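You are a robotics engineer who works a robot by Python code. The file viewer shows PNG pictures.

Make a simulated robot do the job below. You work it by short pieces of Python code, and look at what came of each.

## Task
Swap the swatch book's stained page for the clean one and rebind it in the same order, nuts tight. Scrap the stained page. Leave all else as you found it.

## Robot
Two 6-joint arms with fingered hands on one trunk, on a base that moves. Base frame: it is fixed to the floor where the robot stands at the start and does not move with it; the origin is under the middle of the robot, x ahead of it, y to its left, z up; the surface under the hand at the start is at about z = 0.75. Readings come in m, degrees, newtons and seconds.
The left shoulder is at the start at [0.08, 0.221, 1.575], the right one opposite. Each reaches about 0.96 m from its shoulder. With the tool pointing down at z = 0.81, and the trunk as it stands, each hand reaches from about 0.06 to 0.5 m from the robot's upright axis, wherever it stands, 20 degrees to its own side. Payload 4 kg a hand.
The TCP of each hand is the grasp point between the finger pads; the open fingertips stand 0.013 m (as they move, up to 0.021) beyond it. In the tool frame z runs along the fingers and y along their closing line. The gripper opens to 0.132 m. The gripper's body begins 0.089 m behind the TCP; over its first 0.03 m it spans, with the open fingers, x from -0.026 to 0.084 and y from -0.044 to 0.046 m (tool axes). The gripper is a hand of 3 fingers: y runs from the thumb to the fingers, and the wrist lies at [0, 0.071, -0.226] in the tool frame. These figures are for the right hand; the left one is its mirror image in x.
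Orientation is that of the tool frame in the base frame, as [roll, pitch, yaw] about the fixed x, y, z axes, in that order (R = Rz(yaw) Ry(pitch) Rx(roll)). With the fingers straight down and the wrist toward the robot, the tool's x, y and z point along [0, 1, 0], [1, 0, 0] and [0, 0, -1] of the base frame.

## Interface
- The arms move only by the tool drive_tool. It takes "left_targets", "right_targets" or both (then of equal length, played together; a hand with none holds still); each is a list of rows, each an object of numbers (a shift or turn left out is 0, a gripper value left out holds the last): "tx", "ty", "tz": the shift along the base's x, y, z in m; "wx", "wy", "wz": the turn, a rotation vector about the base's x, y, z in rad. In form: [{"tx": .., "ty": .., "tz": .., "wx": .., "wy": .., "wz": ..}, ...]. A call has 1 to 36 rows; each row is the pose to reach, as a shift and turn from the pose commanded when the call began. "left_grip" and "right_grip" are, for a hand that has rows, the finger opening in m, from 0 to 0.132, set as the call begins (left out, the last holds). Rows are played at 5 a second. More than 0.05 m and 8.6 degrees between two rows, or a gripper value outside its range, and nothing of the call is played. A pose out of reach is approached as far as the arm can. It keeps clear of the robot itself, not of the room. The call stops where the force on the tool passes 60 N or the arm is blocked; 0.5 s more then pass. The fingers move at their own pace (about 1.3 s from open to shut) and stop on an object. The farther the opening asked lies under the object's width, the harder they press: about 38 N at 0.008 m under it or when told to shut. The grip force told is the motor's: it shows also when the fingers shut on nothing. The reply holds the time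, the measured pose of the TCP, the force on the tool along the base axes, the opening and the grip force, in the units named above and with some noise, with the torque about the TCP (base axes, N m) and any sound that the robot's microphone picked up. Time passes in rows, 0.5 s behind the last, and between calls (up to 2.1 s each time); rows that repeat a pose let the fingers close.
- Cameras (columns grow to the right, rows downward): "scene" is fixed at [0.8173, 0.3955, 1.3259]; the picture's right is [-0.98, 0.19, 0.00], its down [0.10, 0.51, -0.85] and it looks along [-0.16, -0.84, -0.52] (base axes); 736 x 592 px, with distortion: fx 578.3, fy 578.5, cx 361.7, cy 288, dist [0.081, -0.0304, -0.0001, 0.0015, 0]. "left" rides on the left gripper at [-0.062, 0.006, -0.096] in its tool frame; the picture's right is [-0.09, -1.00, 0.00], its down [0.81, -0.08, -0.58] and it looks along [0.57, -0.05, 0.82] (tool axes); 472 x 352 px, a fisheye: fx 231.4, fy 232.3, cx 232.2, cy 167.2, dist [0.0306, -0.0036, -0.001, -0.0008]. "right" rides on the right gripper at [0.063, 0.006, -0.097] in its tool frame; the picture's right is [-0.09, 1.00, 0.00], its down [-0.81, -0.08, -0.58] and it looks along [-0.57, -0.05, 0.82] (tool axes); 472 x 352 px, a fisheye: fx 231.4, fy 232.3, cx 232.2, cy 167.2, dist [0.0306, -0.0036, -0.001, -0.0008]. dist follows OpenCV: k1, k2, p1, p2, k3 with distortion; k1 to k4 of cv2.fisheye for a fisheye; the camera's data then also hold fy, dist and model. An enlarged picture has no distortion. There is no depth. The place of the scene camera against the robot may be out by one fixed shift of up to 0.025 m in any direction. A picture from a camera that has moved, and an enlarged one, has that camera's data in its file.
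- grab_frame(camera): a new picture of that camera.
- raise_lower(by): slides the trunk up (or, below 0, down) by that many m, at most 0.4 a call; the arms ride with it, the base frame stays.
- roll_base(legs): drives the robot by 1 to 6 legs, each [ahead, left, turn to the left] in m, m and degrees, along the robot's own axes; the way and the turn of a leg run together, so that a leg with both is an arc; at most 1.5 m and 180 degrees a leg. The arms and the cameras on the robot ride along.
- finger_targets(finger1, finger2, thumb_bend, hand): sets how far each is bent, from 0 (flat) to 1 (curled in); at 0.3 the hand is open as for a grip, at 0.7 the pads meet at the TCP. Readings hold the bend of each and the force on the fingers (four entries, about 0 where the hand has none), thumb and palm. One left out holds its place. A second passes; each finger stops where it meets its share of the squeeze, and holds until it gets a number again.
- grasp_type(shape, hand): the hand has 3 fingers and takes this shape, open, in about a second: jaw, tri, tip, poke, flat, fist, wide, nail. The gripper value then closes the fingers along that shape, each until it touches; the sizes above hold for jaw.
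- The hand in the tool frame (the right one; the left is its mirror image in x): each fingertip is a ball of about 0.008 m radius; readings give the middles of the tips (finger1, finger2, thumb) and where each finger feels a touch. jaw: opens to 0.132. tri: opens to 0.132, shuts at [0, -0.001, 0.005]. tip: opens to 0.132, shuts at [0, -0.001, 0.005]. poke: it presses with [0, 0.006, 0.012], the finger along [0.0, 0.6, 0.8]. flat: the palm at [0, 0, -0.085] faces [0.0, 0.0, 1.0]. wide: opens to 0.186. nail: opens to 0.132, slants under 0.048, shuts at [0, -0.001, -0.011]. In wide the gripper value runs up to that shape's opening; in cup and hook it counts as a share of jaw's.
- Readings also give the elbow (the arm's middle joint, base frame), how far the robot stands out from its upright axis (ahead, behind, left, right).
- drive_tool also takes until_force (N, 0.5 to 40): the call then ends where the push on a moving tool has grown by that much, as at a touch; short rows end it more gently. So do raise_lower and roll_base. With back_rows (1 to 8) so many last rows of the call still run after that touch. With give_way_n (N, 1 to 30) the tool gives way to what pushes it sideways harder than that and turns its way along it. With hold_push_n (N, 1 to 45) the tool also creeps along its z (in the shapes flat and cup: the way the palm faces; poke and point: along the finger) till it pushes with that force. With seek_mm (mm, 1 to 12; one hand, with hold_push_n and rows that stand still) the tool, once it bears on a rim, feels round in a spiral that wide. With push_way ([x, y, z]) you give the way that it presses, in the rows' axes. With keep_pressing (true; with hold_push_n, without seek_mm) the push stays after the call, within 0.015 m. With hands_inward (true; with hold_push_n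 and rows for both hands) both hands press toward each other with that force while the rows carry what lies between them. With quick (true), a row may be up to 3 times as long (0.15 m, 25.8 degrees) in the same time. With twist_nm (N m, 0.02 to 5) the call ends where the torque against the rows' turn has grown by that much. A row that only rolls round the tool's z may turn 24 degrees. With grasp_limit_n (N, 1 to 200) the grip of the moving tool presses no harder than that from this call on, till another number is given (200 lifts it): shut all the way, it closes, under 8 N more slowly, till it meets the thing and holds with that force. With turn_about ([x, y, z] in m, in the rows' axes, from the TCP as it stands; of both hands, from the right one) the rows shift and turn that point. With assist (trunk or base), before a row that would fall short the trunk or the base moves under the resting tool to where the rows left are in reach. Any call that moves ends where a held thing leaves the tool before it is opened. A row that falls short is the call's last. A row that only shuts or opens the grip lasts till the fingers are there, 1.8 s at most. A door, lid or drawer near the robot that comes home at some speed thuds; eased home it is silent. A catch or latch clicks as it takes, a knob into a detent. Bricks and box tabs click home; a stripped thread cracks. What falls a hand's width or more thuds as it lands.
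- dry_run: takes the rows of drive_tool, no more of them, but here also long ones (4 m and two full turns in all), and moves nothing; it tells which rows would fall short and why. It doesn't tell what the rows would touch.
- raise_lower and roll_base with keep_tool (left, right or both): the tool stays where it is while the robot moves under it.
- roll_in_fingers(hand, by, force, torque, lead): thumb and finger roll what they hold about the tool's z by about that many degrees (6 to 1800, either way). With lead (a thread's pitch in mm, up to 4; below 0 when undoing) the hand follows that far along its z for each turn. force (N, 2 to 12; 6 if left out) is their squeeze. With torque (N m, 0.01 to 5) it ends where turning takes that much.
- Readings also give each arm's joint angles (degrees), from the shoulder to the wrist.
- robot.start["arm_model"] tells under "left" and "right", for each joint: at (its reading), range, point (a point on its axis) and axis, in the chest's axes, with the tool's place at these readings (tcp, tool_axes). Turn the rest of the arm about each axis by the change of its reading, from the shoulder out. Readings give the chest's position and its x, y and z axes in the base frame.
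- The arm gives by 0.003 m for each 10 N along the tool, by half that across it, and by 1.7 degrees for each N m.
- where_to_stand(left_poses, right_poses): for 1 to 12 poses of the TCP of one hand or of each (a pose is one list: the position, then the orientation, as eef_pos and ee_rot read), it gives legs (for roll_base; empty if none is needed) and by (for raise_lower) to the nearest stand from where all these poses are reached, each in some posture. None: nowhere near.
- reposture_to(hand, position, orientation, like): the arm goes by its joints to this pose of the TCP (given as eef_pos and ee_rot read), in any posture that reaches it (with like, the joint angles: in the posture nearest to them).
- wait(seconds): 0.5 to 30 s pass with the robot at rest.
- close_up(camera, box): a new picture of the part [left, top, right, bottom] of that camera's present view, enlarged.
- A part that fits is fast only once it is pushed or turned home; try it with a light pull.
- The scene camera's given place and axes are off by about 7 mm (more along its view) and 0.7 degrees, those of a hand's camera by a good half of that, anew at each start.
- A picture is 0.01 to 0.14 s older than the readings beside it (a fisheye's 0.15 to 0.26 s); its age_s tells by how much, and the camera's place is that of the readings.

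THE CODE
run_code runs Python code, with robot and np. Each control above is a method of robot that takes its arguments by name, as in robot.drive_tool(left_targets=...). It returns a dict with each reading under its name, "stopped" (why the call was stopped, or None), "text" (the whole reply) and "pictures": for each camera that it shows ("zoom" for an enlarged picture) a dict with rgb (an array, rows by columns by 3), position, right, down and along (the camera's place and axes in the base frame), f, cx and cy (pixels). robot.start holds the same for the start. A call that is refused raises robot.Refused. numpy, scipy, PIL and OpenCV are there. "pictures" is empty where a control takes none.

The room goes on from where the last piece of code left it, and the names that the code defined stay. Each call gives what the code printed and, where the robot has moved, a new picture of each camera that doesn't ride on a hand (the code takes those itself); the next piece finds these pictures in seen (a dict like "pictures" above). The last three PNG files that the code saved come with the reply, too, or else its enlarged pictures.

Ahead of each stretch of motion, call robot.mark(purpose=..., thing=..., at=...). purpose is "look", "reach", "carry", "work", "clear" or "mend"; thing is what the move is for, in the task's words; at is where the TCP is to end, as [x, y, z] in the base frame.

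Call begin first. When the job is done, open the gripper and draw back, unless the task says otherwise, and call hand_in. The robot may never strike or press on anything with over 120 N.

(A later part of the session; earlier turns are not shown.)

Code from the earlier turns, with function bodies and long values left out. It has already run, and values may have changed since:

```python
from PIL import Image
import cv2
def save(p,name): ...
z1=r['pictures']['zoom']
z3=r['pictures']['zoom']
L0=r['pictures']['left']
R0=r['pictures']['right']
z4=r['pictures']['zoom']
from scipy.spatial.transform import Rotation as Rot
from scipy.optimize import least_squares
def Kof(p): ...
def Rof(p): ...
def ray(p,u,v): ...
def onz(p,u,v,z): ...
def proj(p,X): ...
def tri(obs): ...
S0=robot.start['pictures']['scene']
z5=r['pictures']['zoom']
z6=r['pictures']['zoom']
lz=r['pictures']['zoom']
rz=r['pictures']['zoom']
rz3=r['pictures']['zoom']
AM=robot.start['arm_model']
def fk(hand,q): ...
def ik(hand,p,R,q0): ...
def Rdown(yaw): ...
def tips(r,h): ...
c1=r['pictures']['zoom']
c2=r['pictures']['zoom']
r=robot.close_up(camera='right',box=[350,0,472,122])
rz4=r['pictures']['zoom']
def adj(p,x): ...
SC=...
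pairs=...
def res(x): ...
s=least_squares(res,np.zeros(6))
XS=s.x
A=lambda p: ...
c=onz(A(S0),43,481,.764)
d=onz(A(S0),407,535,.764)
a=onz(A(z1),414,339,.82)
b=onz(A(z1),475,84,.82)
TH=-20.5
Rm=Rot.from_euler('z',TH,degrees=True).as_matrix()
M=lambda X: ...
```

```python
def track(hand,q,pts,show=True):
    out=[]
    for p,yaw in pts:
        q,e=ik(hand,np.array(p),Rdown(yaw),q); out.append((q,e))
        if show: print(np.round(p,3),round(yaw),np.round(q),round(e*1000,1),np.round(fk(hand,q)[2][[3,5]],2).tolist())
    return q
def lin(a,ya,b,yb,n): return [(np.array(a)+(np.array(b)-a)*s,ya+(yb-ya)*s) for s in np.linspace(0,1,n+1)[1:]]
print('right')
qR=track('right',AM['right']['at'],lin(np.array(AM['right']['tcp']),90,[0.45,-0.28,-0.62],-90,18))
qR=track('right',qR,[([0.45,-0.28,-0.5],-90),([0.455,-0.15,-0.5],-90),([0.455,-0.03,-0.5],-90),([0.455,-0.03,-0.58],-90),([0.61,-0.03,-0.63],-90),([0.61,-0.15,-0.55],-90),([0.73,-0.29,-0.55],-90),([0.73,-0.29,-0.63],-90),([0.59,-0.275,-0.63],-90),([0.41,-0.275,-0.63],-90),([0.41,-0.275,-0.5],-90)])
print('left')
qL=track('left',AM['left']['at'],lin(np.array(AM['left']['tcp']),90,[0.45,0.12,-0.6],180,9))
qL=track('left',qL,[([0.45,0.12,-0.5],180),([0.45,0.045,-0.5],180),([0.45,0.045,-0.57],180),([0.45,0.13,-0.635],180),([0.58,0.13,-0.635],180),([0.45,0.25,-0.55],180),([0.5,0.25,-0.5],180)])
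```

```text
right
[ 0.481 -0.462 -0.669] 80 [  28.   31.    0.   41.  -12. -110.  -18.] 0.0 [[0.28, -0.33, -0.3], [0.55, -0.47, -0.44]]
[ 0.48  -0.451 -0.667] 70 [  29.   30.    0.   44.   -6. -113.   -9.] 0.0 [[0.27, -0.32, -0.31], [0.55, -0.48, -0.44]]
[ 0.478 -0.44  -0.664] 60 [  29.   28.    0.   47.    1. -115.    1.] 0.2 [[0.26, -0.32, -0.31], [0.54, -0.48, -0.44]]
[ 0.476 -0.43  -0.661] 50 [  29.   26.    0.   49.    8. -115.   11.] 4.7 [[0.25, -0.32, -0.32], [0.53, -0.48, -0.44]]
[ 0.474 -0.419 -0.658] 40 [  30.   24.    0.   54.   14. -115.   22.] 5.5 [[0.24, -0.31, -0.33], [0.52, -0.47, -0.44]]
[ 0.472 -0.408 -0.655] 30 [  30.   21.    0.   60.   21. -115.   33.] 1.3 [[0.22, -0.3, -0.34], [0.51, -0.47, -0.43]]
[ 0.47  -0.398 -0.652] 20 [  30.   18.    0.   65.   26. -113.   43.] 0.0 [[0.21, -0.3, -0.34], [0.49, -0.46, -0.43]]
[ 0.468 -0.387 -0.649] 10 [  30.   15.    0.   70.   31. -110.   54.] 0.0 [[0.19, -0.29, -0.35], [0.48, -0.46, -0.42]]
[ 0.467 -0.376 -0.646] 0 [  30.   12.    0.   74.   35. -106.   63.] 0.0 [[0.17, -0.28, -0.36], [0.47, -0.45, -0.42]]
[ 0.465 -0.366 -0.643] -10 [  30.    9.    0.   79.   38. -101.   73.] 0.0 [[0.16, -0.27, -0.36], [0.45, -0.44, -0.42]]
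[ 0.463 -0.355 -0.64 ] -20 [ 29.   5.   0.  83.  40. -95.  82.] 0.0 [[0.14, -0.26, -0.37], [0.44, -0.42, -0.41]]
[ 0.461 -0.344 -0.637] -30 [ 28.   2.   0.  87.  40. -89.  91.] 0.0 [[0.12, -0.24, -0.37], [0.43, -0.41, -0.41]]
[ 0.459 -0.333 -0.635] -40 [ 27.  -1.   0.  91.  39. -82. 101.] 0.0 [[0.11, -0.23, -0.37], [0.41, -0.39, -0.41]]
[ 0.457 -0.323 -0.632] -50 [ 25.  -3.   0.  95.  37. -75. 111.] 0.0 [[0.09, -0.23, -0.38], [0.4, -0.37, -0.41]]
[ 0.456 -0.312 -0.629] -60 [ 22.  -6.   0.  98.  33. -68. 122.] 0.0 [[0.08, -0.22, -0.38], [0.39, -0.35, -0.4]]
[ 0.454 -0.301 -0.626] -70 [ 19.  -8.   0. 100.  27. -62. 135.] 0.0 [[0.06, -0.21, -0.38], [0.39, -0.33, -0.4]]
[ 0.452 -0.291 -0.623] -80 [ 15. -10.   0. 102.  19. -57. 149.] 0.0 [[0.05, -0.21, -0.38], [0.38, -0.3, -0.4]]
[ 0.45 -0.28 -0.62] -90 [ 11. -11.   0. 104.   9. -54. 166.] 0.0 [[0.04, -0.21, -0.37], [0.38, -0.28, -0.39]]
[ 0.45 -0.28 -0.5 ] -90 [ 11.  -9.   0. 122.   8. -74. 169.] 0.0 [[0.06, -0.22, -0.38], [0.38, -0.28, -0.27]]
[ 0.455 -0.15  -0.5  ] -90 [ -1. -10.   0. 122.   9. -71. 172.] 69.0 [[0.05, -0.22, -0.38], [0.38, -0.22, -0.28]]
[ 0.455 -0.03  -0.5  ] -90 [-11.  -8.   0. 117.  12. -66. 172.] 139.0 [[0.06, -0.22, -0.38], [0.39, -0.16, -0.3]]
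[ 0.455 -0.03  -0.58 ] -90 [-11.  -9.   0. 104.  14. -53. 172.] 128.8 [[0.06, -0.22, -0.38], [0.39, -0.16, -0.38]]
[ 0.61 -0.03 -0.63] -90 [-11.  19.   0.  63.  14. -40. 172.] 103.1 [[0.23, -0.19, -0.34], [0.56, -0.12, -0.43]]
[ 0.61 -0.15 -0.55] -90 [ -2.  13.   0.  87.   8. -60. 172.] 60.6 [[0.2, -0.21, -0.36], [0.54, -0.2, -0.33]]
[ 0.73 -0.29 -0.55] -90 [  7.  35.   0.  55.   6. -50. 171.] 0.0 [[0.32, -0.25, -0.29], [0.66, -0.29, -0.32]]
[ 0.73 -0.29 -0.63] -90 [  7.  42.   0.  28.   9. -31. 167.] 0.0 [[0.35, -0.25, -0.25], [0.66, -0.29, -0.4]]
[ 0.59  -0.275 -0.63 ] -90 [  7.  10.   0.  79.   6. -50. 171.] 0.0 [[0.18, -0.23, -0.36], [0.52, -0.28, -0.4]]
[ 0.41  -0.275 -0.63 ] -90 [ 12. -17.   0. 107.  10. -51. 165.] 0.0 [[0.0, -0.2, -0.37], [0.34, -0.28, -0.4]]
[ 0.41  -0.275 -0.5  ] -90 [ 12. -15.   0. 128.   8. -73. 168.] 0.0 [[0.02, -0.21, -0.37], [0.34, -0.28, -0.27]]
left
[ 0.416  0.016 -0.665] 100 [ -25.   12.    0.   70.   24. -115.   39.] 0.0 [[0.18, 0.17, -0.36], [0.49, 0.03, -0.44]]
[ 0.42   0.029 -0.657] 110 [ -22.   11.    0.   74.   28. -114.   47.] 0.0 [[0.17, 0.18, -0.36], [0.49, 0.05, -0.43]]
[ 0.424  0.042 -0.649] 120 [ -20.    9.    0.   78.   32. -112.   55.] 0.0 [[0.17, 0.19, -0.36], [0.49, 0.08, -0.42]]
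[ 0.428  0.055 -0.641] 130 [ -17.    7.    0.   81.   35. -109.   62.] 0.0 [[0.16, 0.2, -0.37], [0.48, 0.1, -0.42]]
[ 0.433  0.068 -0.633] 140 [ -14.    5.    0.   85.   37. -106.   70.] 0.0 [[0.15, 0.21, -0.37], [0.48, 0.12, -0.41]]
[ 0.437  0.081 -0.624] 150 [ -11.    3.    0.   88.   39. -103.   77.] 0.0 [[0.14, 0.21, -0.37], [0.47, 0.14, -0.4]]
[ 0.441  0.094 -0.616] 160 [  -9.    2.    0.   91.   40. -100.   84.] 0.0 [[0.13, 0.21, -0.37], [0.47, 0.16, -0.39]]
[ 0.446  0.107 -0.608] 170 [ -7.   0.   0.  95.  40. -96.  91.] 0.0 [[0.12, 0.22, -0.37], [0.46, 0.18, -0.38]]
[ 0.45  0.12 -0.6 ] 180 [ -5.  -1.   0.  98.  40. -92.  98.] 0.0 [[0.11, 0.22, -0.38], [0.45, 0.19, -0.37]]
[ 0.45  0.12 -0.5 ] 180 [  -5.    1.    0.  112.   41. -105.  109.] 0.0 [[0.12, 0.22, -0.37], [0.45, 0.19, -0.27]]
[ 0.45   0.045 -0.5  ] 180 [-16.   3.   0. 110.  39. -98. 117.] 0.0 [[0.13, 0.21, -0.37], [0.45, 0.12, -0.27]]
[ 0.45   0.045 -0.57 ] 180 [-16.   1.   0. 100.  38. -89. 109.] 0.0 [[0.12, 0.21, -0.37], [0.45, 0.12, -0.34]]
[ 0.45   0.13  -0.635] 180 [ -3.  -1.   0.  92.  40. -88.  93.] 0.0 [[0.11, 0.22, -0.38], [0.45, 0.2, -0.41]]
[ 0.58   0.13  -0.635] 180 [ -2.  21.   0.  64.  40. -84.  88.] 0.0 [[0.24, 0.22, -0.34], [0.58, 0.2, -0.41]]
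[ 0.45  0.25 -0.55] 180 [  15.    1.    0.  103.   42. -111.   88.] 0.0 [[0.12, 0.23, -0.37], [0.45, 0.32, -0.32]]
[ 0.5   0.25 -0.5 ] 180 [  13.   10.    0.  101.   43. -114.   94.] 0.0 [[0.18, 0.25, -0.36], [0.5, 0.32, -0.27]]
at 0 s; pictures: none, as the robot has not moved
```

```python
TH=-21.2; Rm=Rot.from_euler('z',TH,degrees=True).as_matrix()
print('floor',[M(onz(rz,u,v,0)) for u,v in [(185,335),(230,348),(308,385),(325,388),(60,280),(140,345)]])
print('floor scene',[M(onz(A(S0),u,v,0)) for u,v in [(487,368),(590,380),(483,325),(736,390)]])
print('base',[M(onz(rz,u,v,0.25)) for u,v in [(275,150),(265,188),(240,200),(180,205),(245,20)]],[onz(rz,u,v,0.25) for u,v in [(275,150),(265,188),(240,200),(180,205),(245,20)]])
print('right')
qR=track('right',AM['right']['at'],lin(np.array(AM['right']['tcp']),90,[0.45,-0.12,-0.6],270,18))
qR=track('right',qR,[([0.45,-0.12,-0.5],-90),([0.455,0,-0.5],-90),([0.455,0.12,-0.5],-90),([0.455,0.12,-0.58],-90),([0.61,0.12,-0.63],-90),([0.61,0.12,-0.53],-90),([0.61,0,-0.55],-90),([0.73,-0.14,-0.55],-90),([0.73,-0.14,-0.63],-90),([0.59,-0.125,-0.63],-90),([0.41,-0.125,-0.63],-90),([0.41,-0.125,-0.5],-90)])
print('left')
qL=track('left',AM['left']['at'],lin(np.array(AM['left']['tcp']),90,[0.45,0.25,-0.6],180,9))
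qL=track('left',qL,[([0.45,0.25,-0.5],180),([0.45,0.195,-0.5],180),([0.45,0.195,-0.57],180),([0.45,0.28,-0.635],180),([0.58,0.28,-0.635],180),([0.45,0.38,-0.55],180),([0.5,0.38,-0.5],180)])
```

```text
floor [array([-0.363, -0.986, -0.   ]), array([-0.0978, -1.0106,  0.    ]), array([ 0.4451, -1.2068,  0.    ]), array([ 0.5798, -1.2018,  0.    ]), array([-0.9116, -0.8062,  0.    ]), array([-0.677, -1.153,  0.   ])]
floor scene [array([ 0.4488, -0.985 ,  0.    ]), array([ 0.1059, -0.987 ,  0.    ]), array([ 0.4617, -1.2485,  0.    ]), array([-0.3525, -1.0277,  0.    ])]
base [array([ 0.3066, -0.063 ,  0.25  ]), array([ 0.2758, -0.152 ,  0.25  ]), array([ 0.1971, -0.2029,  0.25  ]), array([ 0.0073, -0.2696,  0.25  ]), array([0.2442, 0.1147, 0.25  ])] [array([ 0.2631, -0.1696,  0.25  ]), array([ 0.2021, -0.2414,  0.25  ]), array([ 0.1104, -0.2605,  0.25  ]), array([-0.0907, -0.254 ,  0.25  ]), array([0.2692, 0.0186, 0.25  ])]
right
[ 0.481 -0.453 -0.668] 100 [  25.   27.    0.   48.  -23. -108.  -36.] 0.0 [[0.26, -0.31, -0.32], [0.55, -0.44, -0.44]]
[ 0.48  -0.433 -0.664] 110 [  22.   23.    0.   55.  -27. -108.  -43.] 0.0 [[0.24, -0.29, -0.33], [0.55, -0.41, -0.44]]
[ 0.478 -0.414 -0.66 ] 120 [  19.   19.    0.   62.  -30. -107.  -51.] 0.0 [[0.23, -0.27, -0.34], [0.54, -0.38, -0.43]]
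[ 0.476 -0.394 -0.656] 130 [  16.   15.    0.   67.  -33. -105.  -58.] 0.0 [[0.21, -0.26, -0.35], [0.53, -0.35, -0.43]]
[ 0.474 -0.375 -0.652] 140 [  13.   12.    0.   72.  -36. -103.  -65.] 0.0 [[0.19, -0.25, -0.36], [0.52, -0.32, -0.43]]
[ 0.472 -0.355 -0.648] 150 [  10.    9.    0.   77.  -38. -100.  -72.] 0.0 [[0.17, -0.24, -0.36], [0.51, -0.29, -0.42]]
[ 0.47  -0.335 -0.644] 160 [  7.   6.   0.  81. -39. -97. -78.] 0.0 [[0.16, -0.23, -0.37], [0.49, -0.27, -0.42]]
[ 0.468 -0.316 -0.64 ] 170 [  4.   4.   0.  85. -40. -93. -85.] 0.0 [[0.14, -0.22, -0.37], [0.48, -0.25, -0.41]]
[ 0.467 -0.296 -0.636] 180 [  1.   1.   0.  88. -40. -90. -91.] 0.0 [[0.12, -0.22, -0.37], [0.47, -0.23, -0.41]]
[ 0.465 -0.277 -0.632] 190 [ -2.  -1.   0.  92. -40. -86. -97.] 0.0 [[0.11, -0.22, -0.37], [0.45, -0.21, -0.41]]
[ 0.463 -0.257 -0.628] 200 [  -5.   -3.    0.   94.  -39.  -82. -103.] 0.0 [[0.1, -0.22, -0.38], [0.44, -0.19, -0.4]]
[ 0.461 -0.237 -0.624] 210 [  -7.   -5.    0.   97.  -37.  -78. -110.] 0.0 [[0.08, -0.22, -0.38], [0.43, -0.18, -0.4]]
[ 0.459 -0.218 -0.62 ] 220 [  -9.   -6.    0.   99.  -35.  -74. -116.] 0.0 [[0.07, -0.22, -0.38], [0.41, -0.16, -0.39]]
[ 0.457 -0.198 -0.616] 230 [ -12.   -7.    0.  101.  -32.  -70. -124.] 0.0 [[0.07, -0.22, -0.38], [0.4, -0.15, -0.39]]
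[ 0.456 -0.179 -0.612] 240 [ -13.   -8.    0.  103.  -29.  -66. -131.] 0.0 [[0.06, -0.22, -0.38], [0.39, -0.14, -0.39]]
[ 0.454 -0.159 -0.608] 250 [ -15.   -9.    0.  104.  -24.  -63. -140.] 0.0 [[0.06, -0.23, -0.38], [0.39, -0.13, -0.38]]
[ 0.452 -0.14  -0.604] 260 [ -17.  -10.    0.  105.  -19.  -60. -149.] 0.0 [[0.05, -0.23, -0.38], [0.38, -0.13, -0.38]]
[ 0.45 -0.12 -0.6 ] 270 [ -18.  -10.    0.  106.  -13.  -59. -159.] 0.0 [[0.05, -0.23, -0.38], [0.38, -0.12, -0.37]]
[ 0.45 -0.12 -0.5 ] -90 [ -18.   -7.    0.  121.  -12.  -75. -163.] 0.0 [[0.07, -0.22, -0.38], [0.38, -0.12, -0.27]]
[ 0.455  0.    -0.5  ] -90 [ -35.    2.    0.  111.  -22.  -80. -147.] 0.0 [[0.12, -0.19, -0.37], [0.38, -0.0, -0.27]]
[ 0.455  0.12  -0.5  ] -90 [ -48.   13.    0.   97.  -29.  -82. -135.] 0.0 [[0.16, -0.13, -0.36], [0.38, 0.12, -0.27]]
[ 0.455  0.12  -0.58 ] -90 [ -48.   12.    0.   85.  -30.  -70. -129.] 0.0 [[0.15, -0.14, -0.36], [0.38, 0.12, -0.35]]
[ 0.61  0.12 -0.63] -90 [ -36.   37.    0.   38.  -32.  -45. -127.] 0.0 [[0.28, -0.07, -0.28], [0.54, 0.12, -0.4]]
[ 0.61  0.12 -0.53] -90 [ -36.   32.    0.   63.  -25.  -64. -139.] 0.0 [[0.26, -0.08, -0.3], [0.54, 0.12, -0.3]]
[ 0.61  0.   -0.55] -90 [ -25.   21.    0.   78.  -18.  -62. -151.] 0.0 [[0.23, -0.15, -0.34], [0.54, -0.0, -0.32]]
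[ 0.73 -0.14 -0.55] -90 [  -8.   35.    0.   54.   -6.  -50. -170.] 0.0 [[0.32, -0.19, -0.28], [0.66, -0.14, -0.32]]
[ 0.73 -0.14 -0.63] -90 [  -8.   42.    0.   28.  -10.  -30. -166.] 0.0 [[0.35, -0.18, -0.25], [0.66, -0.14, -0.4]]
[ 0.59  -0.125 -0.63 ] -90 [ -12.   11.    0.   77.  -10.  -50. -164.] 0.0 [[0.19, -0.2, -0.36], [0.52, -0.13, -0.4]]
[ 0.41  -0.125 -0.63 ] -90 [ -20.  -16.    0.  106.  -16.  -54. -155.] 0.0 [[0.02, -0.24, -0.37], [0.34, -0.13, -0.4]]
[ 0.41  -0.125 -0.5  ] -90 [ -20.  -14.    0.  126.  -13.  -75. -161.] 0.0 [[0.03, -0.24, -0.37], [0.34, -0.13, -0.27]]
left
[ 0.416  0.031 -0.665] 100 [ -24.   11.    0.   71.   23. -115.   38.] 3.8 [[0.18, 0.18, -0.36], [0.48, 0.04, -0.44]]
[ 0.42   0.058 -0.657] 110 [ -19.    9.    0.   76.   27. -115.   44.] 2.9 [[0.17, 0.19, -0.36], [0.49, 0.08, -0.43]]
[ 0.424  0.086 -0.649] 120 [ -14.    7.    0.   80.   29. -115.   50.] 0.0 [[0.16, 0.2, -0.37], [0.49, 0.12, -0.42]]
[ 0.428  0.113 -0.641] 130 [  -9.    5.    0.   84.   32. -114.   56.] 0.0 [[0.15, 0.21, -0.37], [0.48, 0.16, -0.42]]
[ 0.433  0.14  -0.633] 140 [  -4.    3.    0.   87.   34. -113.   61.] 0.0 [[0.14, 0.22, -0.37], [0.48, 0.19, -0.41]]
[ 0.437  0.168 -0.624] 150 [   1.    2.    0.   90.   36. -111.   67.] 0.0 [[0.13, 0.22, -0.37], [0.47, 0.23, -0.4]]
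[ 0.441  0.195 -0.616] 160 [   6.    1.    0.   92.   38. -109.   72.] 0.0 [[0.12, 0.23, -0.37], [0.47, 0.26, -0.39]]
[ 0.446  0.223 -0.608] 170 [  10.    1.    0.   94.   39. -107.   77.] 0.0 [[0.12, 0.23, -0.37], [0.46, 0.29, -0.38]]
[ 0.45  0.25 -0.6 ] 180 [  15.    1.    0.   96.   40. -104.   83.] 0.0 [[0.12, 0.23, -0.37], [0.45, 0.32, -0.37]]
[ 0.45  0.25 -0.5 ] 180 [  14.    2.    0.  110.   43. -115.   94.] 7.5 [[0.13, 0.24, -0.37], [0.45, 0.32, -0.28]]
[ 0.45   0.195 -0.5  ] 180 [   7.    1.    0.  112.   43. -112.  101.] 0.0 [[0.12, 0.23, -0.37], [0.45, 0.27, -0.27]]
[ 0.45   0.195 -0.57 ] 180 [   7.   -1.    0.  102.   41. -103.   92.] 0.0 [[0.11, 0.23, -0.38], [0.45, 0.27, -0.34]]
[ 0.45   0.28  -0.635] 180 [  19.    2.    0.   88.   38. -102.   75.] 0.0 [[0.13, 0.24, -0.37], [0.45, 0.35, -0.41]]
[ 0.58   0.28  -0.635] 180 [ 14.  24.   0.  59.  39. -93.  74.] 0.0 [[0.26, 0.27, -0.33], [0.58, 0.35, -0.41]]
[ 0.45  0.38 -0.55] 180 [  30.    7.    0.   94.   38. -115.   73.] 22.9 [[0.15, 0.27, -0.37], [0.45, 0.44, -0.34]]
[ 0.5   0.38 -0.5 ] 180 [  27.   15.    0.   91.   40. -115.   80.] 35.4 [[0.19, 0.28, -0.35], [0.5, 0.44, -0.29]]
at 0 s; pictures: none, as the robot has not moved
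```

```python
ST={'r':robot.start}
LOG=[]
def upd(r): 
    ST['r']=r; LOG.append({k:v for k,v in r.items() if k not in('pictures','text')}); return r
def pose(h,r=None):
    r=r or ST['r']; return np.array(r[h+'_eef_pos'],float),Rot.from_euler('xyz',r[h+'_ee_rot'],degrees=True).as_matrix()
W=lambda X: Rm@np.array(X,float)      # table axes -> base frame
def show(r=None,hs=('left','right')):
    r=r or ST['r']; print('t',r['t'],'stopped:',r['stopped'])
    for h in hs:
        p,R=pose(h,r); e=np.array(r[h+'_ee_rot'],float)-[0,0,TH]
        print(' ',h,'uvz',M(p),'rpy',e,'F',M(r[h+'_wrist_force']).round(1),'T',M(r[h+'_ft_torque']).round(2),'w',r[h+'_grip_width'],'ff',r[h+'_finger_force'],r[h+'_finger forces'],'q',r[h+'_joint angles'])
def mkrows(dps,ws): return [dict(tx=float(d[0]),ty=float(d[1]),tz=float(d[2]),wx=float(w[0]),wy=float(w[1]),wz=float(w[2])) for d,w in zip(dps,ws)]
def ease(n,a=0.2):
    t=np.linspace(0,1,2001); v=np.clip(np.minimum(t,1-t)/a,0,1)*0.8+0.2; s=np.r_[0,np.cumsum((v[1:]+v[:-1])/2)]; s/=s[-1]
    return np.interp(np.linspace(0,1,n+1)[1:],t,s)
n=26; s=ease(n,0.15)
pR,_=pose('right'); pL,_=pose('left')
dR=np.array([0.45,-0.12,0.93])-pR; dL=np.array([0.44,0.21,0.93])-pL
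rowsR=mkrows([dR*k for k in s],[[0,0,np.radians(180)*k] for k in s])
rowsL=mkrows([dL*k for k in s],[[0,0,np.radians(90)*k] for k in s])
print(np.diff(np.r_[0,s]).max()*180)
print(robot.dry_run(left_targets=rowsL,right_targets=rowsR)['text'])
```

```text
7.867132867132895
every row is in reach
left fingertips at the last pose, as now bent (base frame): [[0.452, 0.286, 0.925], [0.428, 0.286, 0.925], [0.44, 0.137, 0.926]]
right fingertips at the last pose, as now bent (base frame): [[0.374, -0.131, 0.926], [0.374, -0.107, 0.926], [0.523, -0.119, 0.927]]
at 0 s; pictures: scene
```

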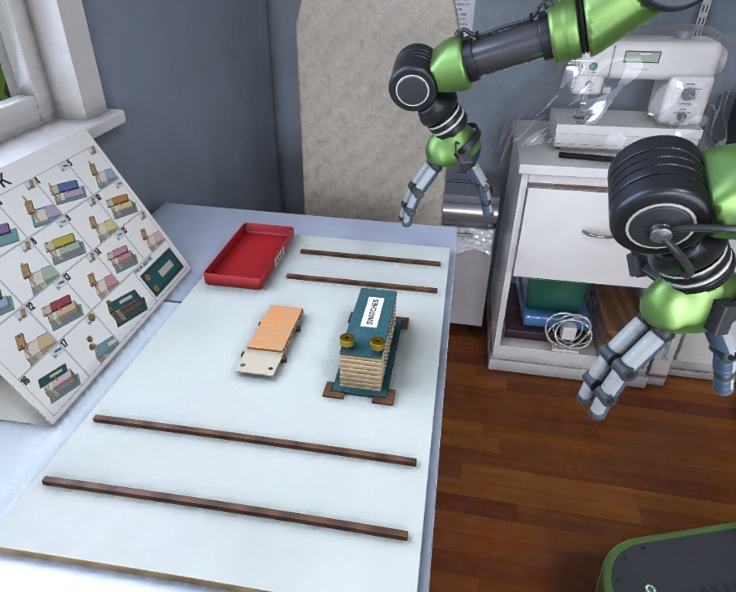

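```python
robot.mark(purpose='reach',thing='swatch book nuts and pages',at=[0.44,0.21,0.93])
r=upd(robot.drive_tool(left_targets=rowsL,right_targets=rowsR,right_grip=0.08)); show()
CAL=[]
def zoom_at(cam,X,half,p0=None,name=None,fix=None):
    p0=p0 or robot.grab_frame(camera=cam)['pictures'][cam]
    q=fix(p0) if fix else p0
    c=proj(q,np.array(X))[0]; H,Wd=p0['rgb'].shape[:2]
    hx,hy=(half,half) if np.isscalar(half) else half
    b=[int(round(max(0,c[0]-hx))),int(round(max(0,c[1]-hy))),int(round(min(Wd,c[0]+hx))),int(round(min(H,c[1]+hy)))]
    z=robot.close_up(camera=cam,box=b)['pictures']['zoom']
    if name: save(z,name)
    return z
th=np.radians(TH-r['robot x, y, heading'][2]); V=np.array([[np.sin(th)/th,-(1-np.cos(th))/th],[(1-np.cos(th))/th,np.sin(th)/th]])
al=np.linalg.solve(V,W([0.262,-0.17,0])[:2]-np.array(r['robot x, y, heading'][:2])); print(al)
robot.mark(purpose='reach',thing='swatch book',at=[float(x) for x in W([0.702,0.04,0.93])])
r=upd(robot.roll_base(legs=[[float(al[0]),float(al[1]),float(np.degrees(th))]])); show(); print(r['text'])
```

```text
t 6.5 stopped: None
  left uvz [0.3342 0.356  0.9293] rpy [-179.9   -0.2  201.1] F [ 0.4 -0.5  0.3] T [0.03 0.01 0.03] w 0.1319 ff 0.1 [0.0, 0.0, 0.0, 0.1, 0.0, 0.0] q [9.8, -2.3, 0.0, 91.5, 39.7, -95.7, 82.0]
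  right uvz [0.462  0.0506 0.9311] rpy [179.8  -0.1 -68.9] F [ 0.2 -0.2  0.4] T [-0.01  0.02 -0.01] w 0.0796 ff 0.0 [0.0, 0.1, 0.0, 0.1, 0.1, 0.1] q [-18.9, -10.0, 0.0, 99.3, -15.4, -52.0, -155.6]
[ 0.2276 -0.2143]
t 9.4 stopped: None
  left uvz [0.6995 0.0376 0.9309] rpy [180.    0.1 179.7] F [-0.4 -0.1  0.3] T [-0.02  0.03  0.02] w 0.1319 ff 0.1 [0.1, 0.1, 0.1, 0.0, 0.1, 0.0] q [9.7, -2.5, 0.0, 91.8, 39.4, -95.6, 82.1]
  right uvz [ 0.7062 -0.2937  0.9301] rpy [179.8  -0.1 -90.4] F [0.7 0.4 0.3] T [-0.02  0.03  0.01] w 0.0796 ff 0.1 [0.0, 0.0, 0.0, 0.1, 0.0, 0.0] q [-19.0, -10.0, 0.0, 99.3, -15.5, -52.1, -155.5]
t: 9.4
left_eef_pos: [0.6658, -0.2179, 0.9309]
left_ee_rot: [180.0, 0.1, 158.5]
left_wrist_force: [-0.4, 0.1, 0.3]
left_ft_torque: [-0.01, 0.04, 0.02]
left_grip_width: 0.1319
left_finger_force: 0.1
left_shape: jaw
left_bend: [0.3, 0.3, 0.3]
left_finger forces: [0.1, 0.1, 0.1, 0.0, 0.1, 0.0]
left_fingertips: [[-0.0126, 0.0738, 0.0055], [0.0116, 0.0742, 0.0049], [-0.0003, -0.0747, 0.0037]]
left_joint angles: [9.7, -2.5, 0.0, 91.8, 39.4, -95.6, 82.1]
left_elbow: [0.3553, -0.08, 1.1991]
right_eef_pos: [0.5522, -0.5292, 0.9301]
right_ee_rot: [179.8, -0.1, -111.6]
right_wrist_force: [0.8, 0.1, 0.3]
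right_ft_torque: [-0.01, 0.04, 0.01]
right_grip_width: 0.0796
right_finger_force: 0.1
right_shape: jaw
right_bend: [0.46, 0.46, 0.46]
right_finger forces: [0.0, 0.0, 0.0, 0.1, 0.0, 0.0]
right_fingertips: [[0.0123, 0.0479, 0.0052], [-0.0119, 0.0483, 0.0047], [-0.0004, -0.0496, 0.0037]]
right_joint angles: [-19.0, -10.0, 0.0, 99.3, -15.5, -52.1, -155.5]
right_elbow: [0.1448, -0.4871, 1.198]
trunk travel left (down, up): [-0.828, 0.012]
robot x, y, heading: [0.1825, -0.2536, -21.4]
stands out: [0.528, 0.29, 0.341, 0.311]
chest position: [0.1816, -0.2535, 1.5742]
chest axes: [[0.93, -0.3676, -0.001], [0.3676, 0.93, -0.0006], [0.0011, 0.0002, 1.0]]
at 9 s; pictures: scene
```

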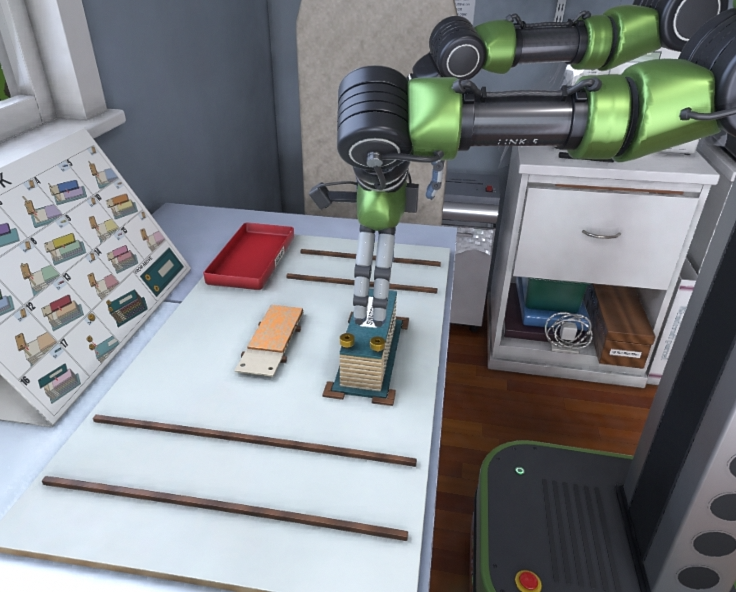

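```python
La=robot.grab_frame(camera='left')['pictures']['left']; save(La,'l.png')
Ra=robot.grab_frame(camera='right')['pictures']['right']; save(Ra,'r.png')
rA=ST['r']
zLa=zoom_at('left',W([0.724,0.025,0.83]),45,La,'lz.png')
zRa=zoom_at('right',W([0.724,-0.1,0.8]),70,Ra)
r=upd(robot.raise_lower(by=-0.15,keep_tool='both')); show()
r=upd(robot.grasp_type(shape='tip',hand='left')); show(); print(r['left_fingertips'],r['left_bend'])
```

```text
t 12.0 stopped: None
  left uvz [0.7005 0.0384 0.9313] rpy [180.    0.1 179.7] F [ 0.5 -1.1  0.7] T [0.01 0.04 0.  ] w 0.1319 ff 0.0 [0.0, 0.1, 0.1, 0.0, 0.0, 0.0] q [9.7, -0.4, 0.0, 114.6, 43.9, -114.2, 99.0]
  right uvz [ 0.7077 -0.2924  0.9317] rpy [179.8  -0.1 -90.4] F [ 0.4 -0.5  0.1] T [-0.01  0.02  0.04] w 0.0796 ff 0.1 [0.0, 0.0, 0.0, 0.0, 0.1, 0.0] q [-19.0, -7.9, 0.0, 122.3, -12.5, -76.4, -162.2]
t 12.9 stopped: None
  left uvz [0.6999 0.0382 0.9306] rpy [180.    0.  179.7] F [ 0.2 -0.8 -0.3] T [ 0.02  0.01 -0.02] w 0.1319 ff 0.0 [0.0, 0.0, 0.1, 0.0, 0.0, 0.0] q [9.7, -0.4, 0.0, 114.4, 43.9, -114.2, 98.9]
  right uvz [ 0.706  -0.2938  0.9301] rpy [179.8  -0.1 -90.4] F [ 0.5 -0.9  0.8] T [-0.01  0.02  0.02] w 0.0796 ff 0.1 [0.0, 0.0, 0.0, 0.0, 0.0, 0.0] q [-19.0, -7.9, 0.0, 122.1, -12.5, -76.3, -162.2]
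[[-0.0126, 0.0738, 0.0055], [0.0116, 0.0742, 0.0049], [-0.0003, -0.0747, 0.0037]] [0.3, 0.3, 0.3]
at 13 s; pictures: scene, l.png, r.png, lz.png
```

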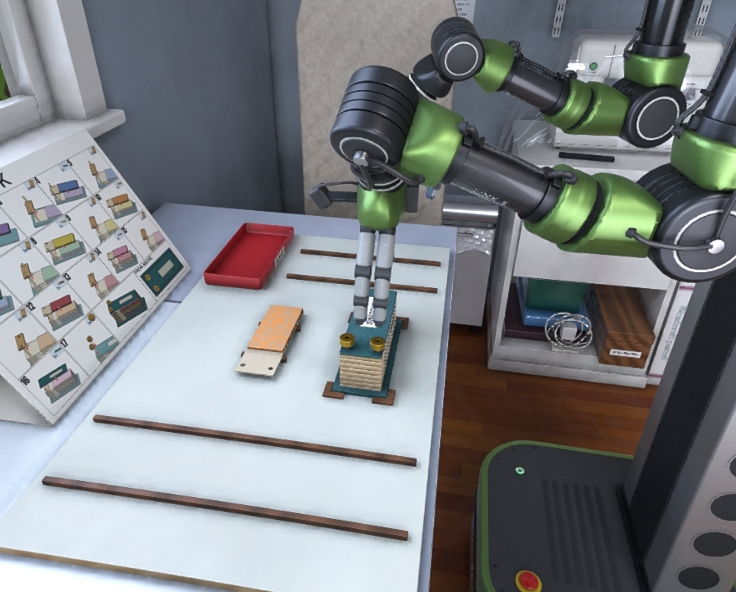

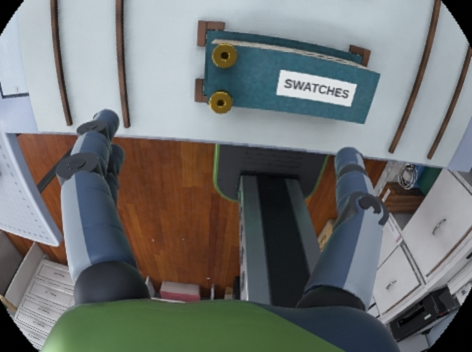

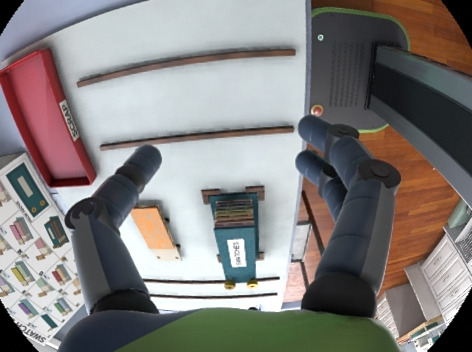

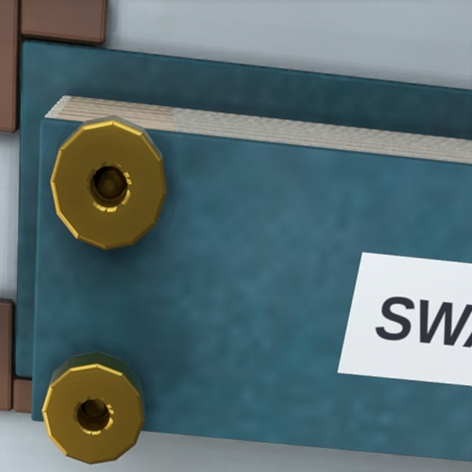

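```python
rB=ST['r']
Lb=robot.grab_frame(camera='left')['pictures']['left']
Rb=robot.grab_frame(camera='right')['pictures']['right']
print(M(Lb['position']),M(Rb['position']))
def cu(cam,box,name=None):
    z=robot.close_up(camera=cam,box=box)['pictures']['zoom']
    if name: save(z,name)
    return z
l1=cu('left',[190,15,280,120],'a.png'); l2=cu('left',[272,35,385,130],'b.png'); r1=cu('right',[195,180,275,295],'c.png')
```

```text
[0.7627 0.0442 1.0278] [ 0.7001 -0.3553  1.0276]
at 13 s; pictures: a.png, b.png, c.png
```

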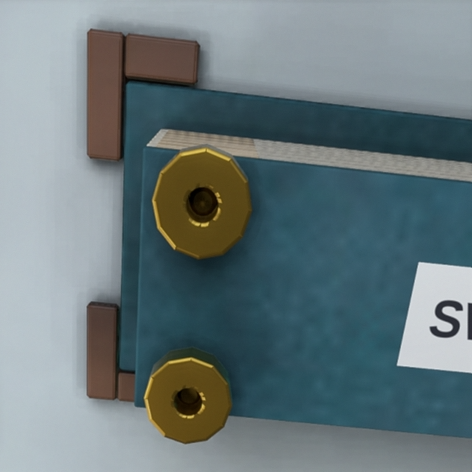

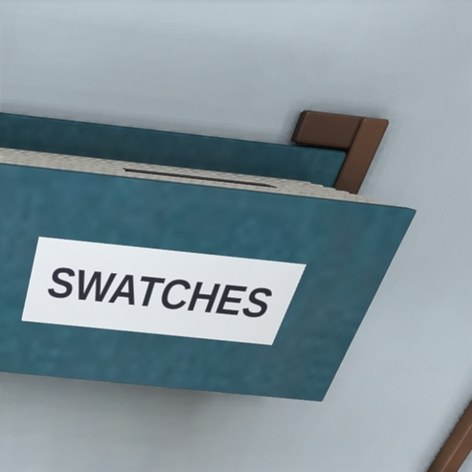

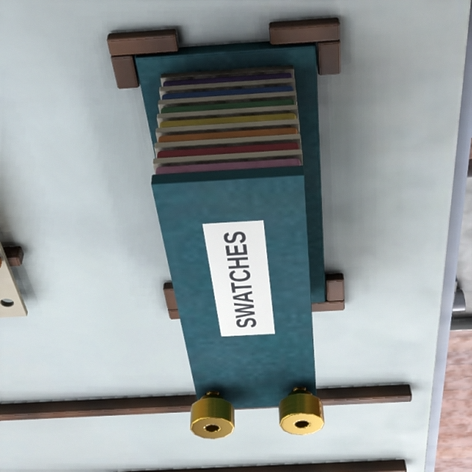

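```python
r2=cu('right',[120,190,195,270],'a.png'); r3=cu('right',[270,95,360,195],'b.png'); s1=cu('scene',[325,270,420,365],'c.png')
print(proj(r3,tips(rB,'right')),proj(A(s1),tips(rB,'left')))
```

```text
[[ 260.0081  151.0899]
 [ 236.1665  328.5881]
 [-543.169   316.8392]] [[290.2087 308.1912]
 [415.0504 320.4748]
 [463.6002 -63.5732]]
at 13 s; pictures: a.png, b.png, c.png
```

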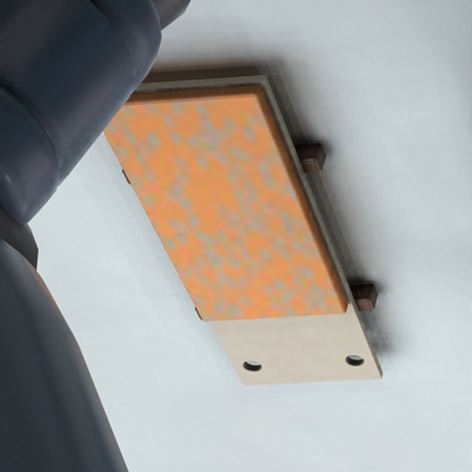

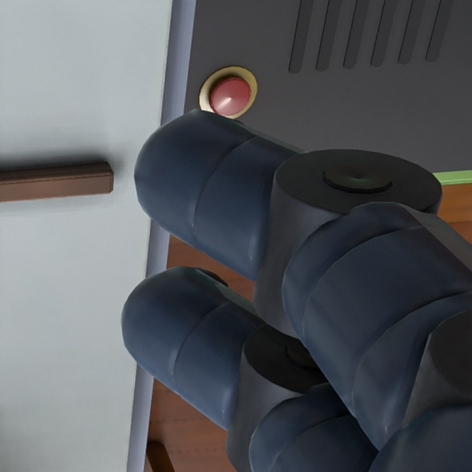

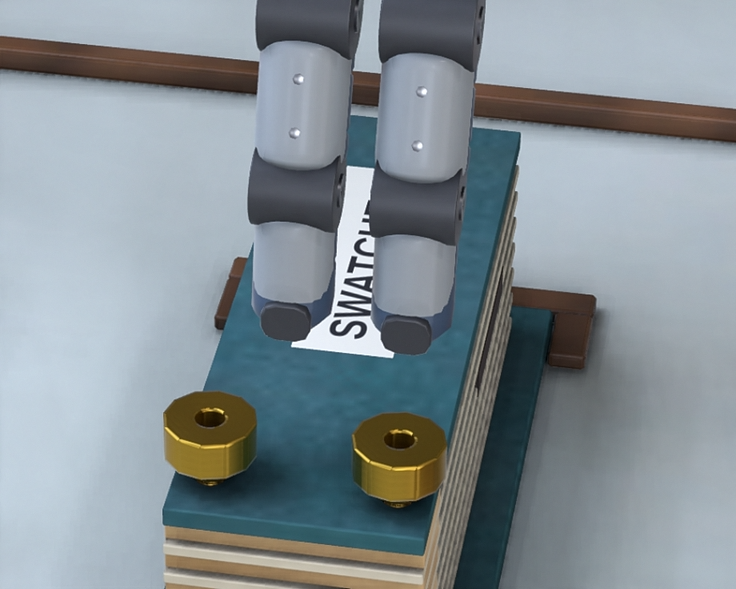

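```python
r4=cu('right',[110,120,190,200]); l3=cu('left',[75,95,145,175]); l4=cu('left',[320,130,390,200]); l5=cu('left',[55,95,140,140]); s2=cu('scene',[385,440,435,545]); r5=cu('right',[270,35,310,140])
def mont(ims,name,nx=3):
    ims=[i['rgb'] if isinstance(i,dict) else i for i in ims]
    h=max(i.shape[0] for i in ims); w=max(i.shape[1] for i in ims); ny=(len(ims)+nx-1)//nx
    o=np.zeros((h*ny,w*nx,3),np.uint8)
    for k,i in enumerate(ims): o[(k//nx)*h:(k//nx)*h+i.shape[0],(k%nx)*w:(k%nx)*w+i.shape[1]]=i
    Image.fromarray(o).save(name)
mont([r4,l3],'a.png',2); mont([l4,l5],'b.png',2); mont([r5,s2],'c.png',2)
print(proj(r4,tips(rB,'right'))[2],proj(l3,tips(rB,'left'))[:2],proj(l4,tips(rB,'left'))[2], r4['f'],l3['f'],l4['f'],r3['f'])
```

```text
[209.6035 244.9647] [[186.33   188.1937]
 [240.7036 393.0075]] [250.5687 242.8321] 1175.4 1099.1 1156.5 967.2
at 13 s; pictures: a.png, b.png, c.png
```

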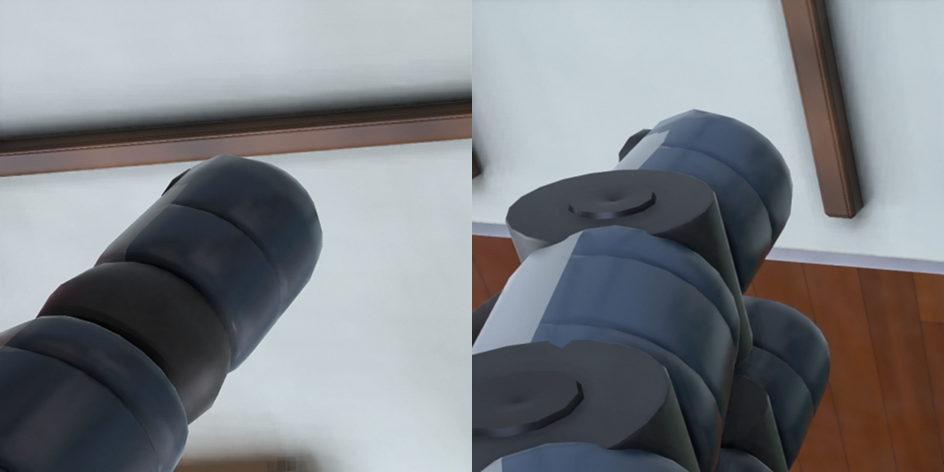

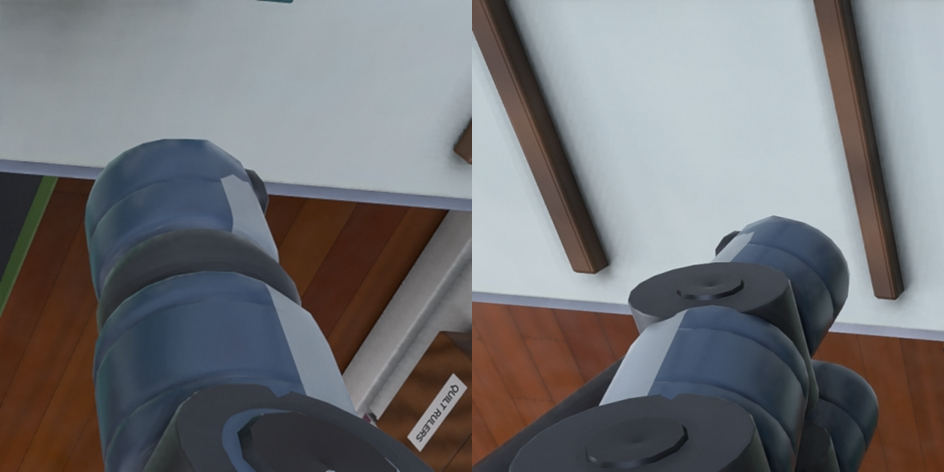

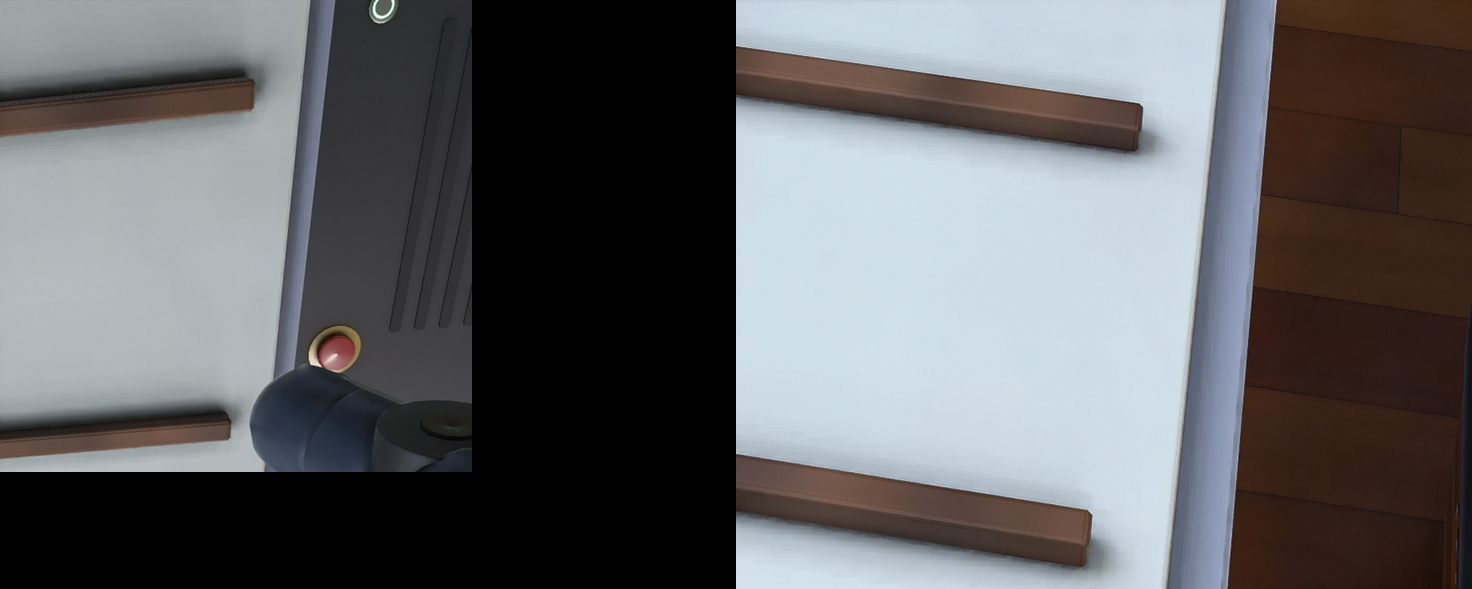

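```python
def tag(p,cam,r):
    p['cam']=cam
    if cam!='scene': p['tp'],p['tR']=pose(cam,r)
    return p
for p in (S0,z1,z3,z4,z5,z6,c1,c2,s1,s2): tag(p,'scene',None)
for p in (L0,lz): tag(p,'left',robot.start)
for p in (R0,rz,rz3,rz4): tag(p,'right',robot.start)
for p in (Lb,l1,l2,l3,l4,l5): tag(p,'left',rB)
for p in (Rb,r1,r2,r3,r4,r5): tag(p,'right',rB)
tag(zLa,'left',rA)
XC={'scene':XS.copy(),'left':np.zeros(6),'right':np.zeros(6)}
def C(p,X=None):
    x=(X or XC)[p['cam']]
    if p['cam']=='scene': return adj(p,x)
    return adj(p,np.r_[p['tR']@x[:3],p['tR']@x[3:]])
def sub(p,u,v,w=4):
    g=cv2.cvtColor(p['rgb'],cv2.COLOR_RGB2GRAY)
    c=cv2.cornerSubPix(g,np.array([[[u,v]]],np.float32),(w,w),(-1,-1),(3,40,0.01))[0,0]
    return (p,float(c[0]),float(c[1])) if np.hypot(c[0]-u,c[1]-v)<3 else (p,u,v)
OBS={
'Lff':[sub(z1,365,106),sub(z5,215,69),sub(l2,306,264),sub(r1,203,224),sub(rz4,306,133)],
'Lnf':[sub(z1,424,112),sub(z5,305,77),sub(l2,273,345),sub(r1,263,220),sub(rz4,264,104)],
'Lnb':[sub(z1,395,226),sub(z5,261,252),sub(l2,21,319),sub(r1,274,333),sub(l1,398,365)],
'Lfb':[sub(z1,330,220),sub(z5,163,241),sub(l2,38,237),sub(r1,221,336),sub(l1,418,263)],
'Cff':[(z5,169,16),(l2,416,210),(r1,152,183),(rz4,274,236)],
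'Cnf':[(z5,380,38),(l2,322,401),(r1,304,175),(rz4,173,187)],
'Cfb':[(z5,41,394),(l1,144,147)],
'Cnb':[(z5,289,423),(l1,134,405)],
'Nf':[(z6,148,201),(l1,202,203),(r1,212,428)],
'Nn':[(z6,522,244),(l1,187,401),(r1,302,424)],
'Hf':[(z3,311,507),(r2,253,366)],
'Hn':[(z3,402,518),(r2,355,360)],
'Pnb':[(z3,411,540),(r2,382,377)],
'Pfb':[(z3,284,524),(r2,243,384)],
'Pnf':[(z3,510,328),(r2,266,81),(rz4,287,320)],
'r3':[(s2,1140-736,116),(l5,887-472,298),(lz,165,234)],
'r4':[(s2,1089-736,529),(l5,588-472,272),(lz,178,321)],
'r1':[(z1,633,76),(r5,229,432),(rz,372,274)],
}
SC.append((s1,tips(rB,'left')[:2],np.array([(291,293),(412,305)])))
def BA(OBS,extra=None,verbose=True):
    names=list(OBS); P0=np.array([tri([(C(p),u,v) for p,u,v in OBS[n]])[0] for n in names])
    def unpack(x): return {'scene':x[:6],'left':x[6:12],'right':x[12:18]},x[18:].reshape(-1,3)
    def res(x,det=False):
        X,P=unpack(x); o=[]; d={}
        for n,Pn in zip(names,P):
            d[n]=[]
            for p,u,v in OBS[n]:
                q=C(p,X); dist=np.linalg.norm(Pn-q['position']); e=(proj(q,Pn)[0]-(u,v))/p['f']*dist
                sg=np.hypot(0.0004,dist/p['f']*1.2); o+=list(e/sg); d[n].append(np.round(e*1000,1).tolist())
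        for p,T,uv in SC: 
            e=(proj(C(p,X),T)-uv)/p['f']*0.8; o+=list((e/0.003).ravel()); d[id(p)]=np.round(e*1000,1).tolist()
        zs=[P[names.index(n)][2] for n in ('Lff','Lnf','Lnb','Lfb')]; o+=list((zs-np.mean(zs))/0.0005)
        o+=list(x[:3]/0.02)+list(x[3:6]/0.012)
        for k in (6,12): o+=list(x[k:k+3]/0.004)+list(x[k+3:k+6]/0.006)
        if extra: o+=list(extra(X,dict(zip(names,P))))
        return d if det else np.array(o)
    s=least_squares(res,np.r_[XC['scene'],XC['left'],XC['right'],P0.ravel()],loss='soft_l1',x_scale=0.001)
    X,P=unpack(s.x); d=res(s.x,True)
    if verbose:
        for k in X: print(k,X[k][:3]*1000,np.degrees(X[k][3:]))
        for n,Pn in zip(names,P): print(n,M(Pn),d[n])
        print([d[id(p)] for p,_,_ in SC])
    return X,dict(zip(names,P))
XC,PT=BA(OBS)
print(proj(C(r3),tips(rB,'right'))[:2],proj(C(r4),tips(rB,'right'))[2],proj(C(l3),tips(rB,'left'))[:2],proj(C(l4),tips(rB,'left'))[2])
```

```text
scene [ 3.1534  6.4808 -9.6451] [ 0.4855  0.77   -0.6737]
left [ -4.2905  -1.7095 -14.673 ] [-0.4316 -0.0746 -0.2348]
right [  6.8404   2.205  -12.3215] [-0.1477 -0.2607 -0.2601]
Lff [ 0.732  -0.0845  0.8293] [[-0.0, 0.0], [-0.0, -0.1], [-0.1, -0.0], [0.0, 0.3], [-0.3, 0.1]]
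Lnf [ 0.7079 -0.0844  0.8293] [[-0.0, 0.0], [0.0, 0.0], [-0.1, -0.1], [0.1, 0.3], [-0.2, 0.1]]
Lnb [ 0.7081 -0.0043  0.8292] [[0.1, 0.0], [0.1, -0.0], [-0.0, -0.1], [0.1, 0.1], [0.0, -0.1]]
Lfb [ 0.7322 -0.0045  0.8291] [[0.1, 0.1], [0.1, -0.1], [0.0, -0.1], [0.0, 0.2], [-0.0, -0.1]]
Cff [ 0.7487 -0.1094  0.8286] [[0.0, -0.0], [-0.1, 0.1], [-0.5, 0.5], [-0.6, 0.1]]
Cnf [ 0.6907 -0.1104  0.8277] [[0.3, 0.2], [0.3, 0.1], [-0.1, -1.8], [1.0, -0.4]]
Cfb [0.7493 0.0605 0.8288] [[-0.2, 0.0], [0.0, 0.1]]
Cnb [0.6914 0.0609 0.8293] [[-0.2, 0.1], [0.0, 0.2]]
Nf [0.7415 0.0467 0.8442] [[-0.1, -0.0], [-0.0, 0.1], [-0.0, -0.1]]
Nn [0.6992 0.047  0.8445] [[0.0, 0.0], [0.0, -0.1], [0.0, 0.1]]
Hf [0.8965 0.0468 0.7723] [[0.0, 0.0], [-0.0, 0.0]]
Hn [0.8543 0.0466 0.7725] [[-0.1, -0.0], [0.1, -0.0]]
Pnb [0.8463 0.0598 0.7722] [[-0.2, -0.1], [0.2, -0.1]]
Pfb [0.9046 0.0596 0.7718] [[-0.1, -0.1], [0.1, -0.0]]
Pnf [ 0.8454 -0.1094  0.7722] [[0.4, 0.2], [-0.1, -0.1], [0.8, 0.1]]
r3 [0.6306 0.177  0.7708] [[0.0, 0.2], [0.1, 0.1], [-1.5, -0.7]]
r4 [0.6307 0.2774 0.7709] [[0.1, 0.0], [0.1, -0.1], [-0.6, 0.9]]
r1 [ 0.6293 -0.224   0.7703] [[-0.1, -0.1], [0.1, -0.1], [0.3, -1.5]]
[[[-1.8, -0.7], [-1.4, -0.9], [0.6, -1.0]], [[-1.0, -2.5], [-1.0, -2.8], [-3.1, -0.8]], [[0.1, 0.3], [0.9, 0.5]]]
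[[196.4875 159.2009]
 [180.3124 317.1884]] [239.2857 230.6156] [[259.1971 168.2915]
 [299.7304 353.1473]] [164.3499 207.6964]
at 13 s; pictures: none, as the robot has not moved
```

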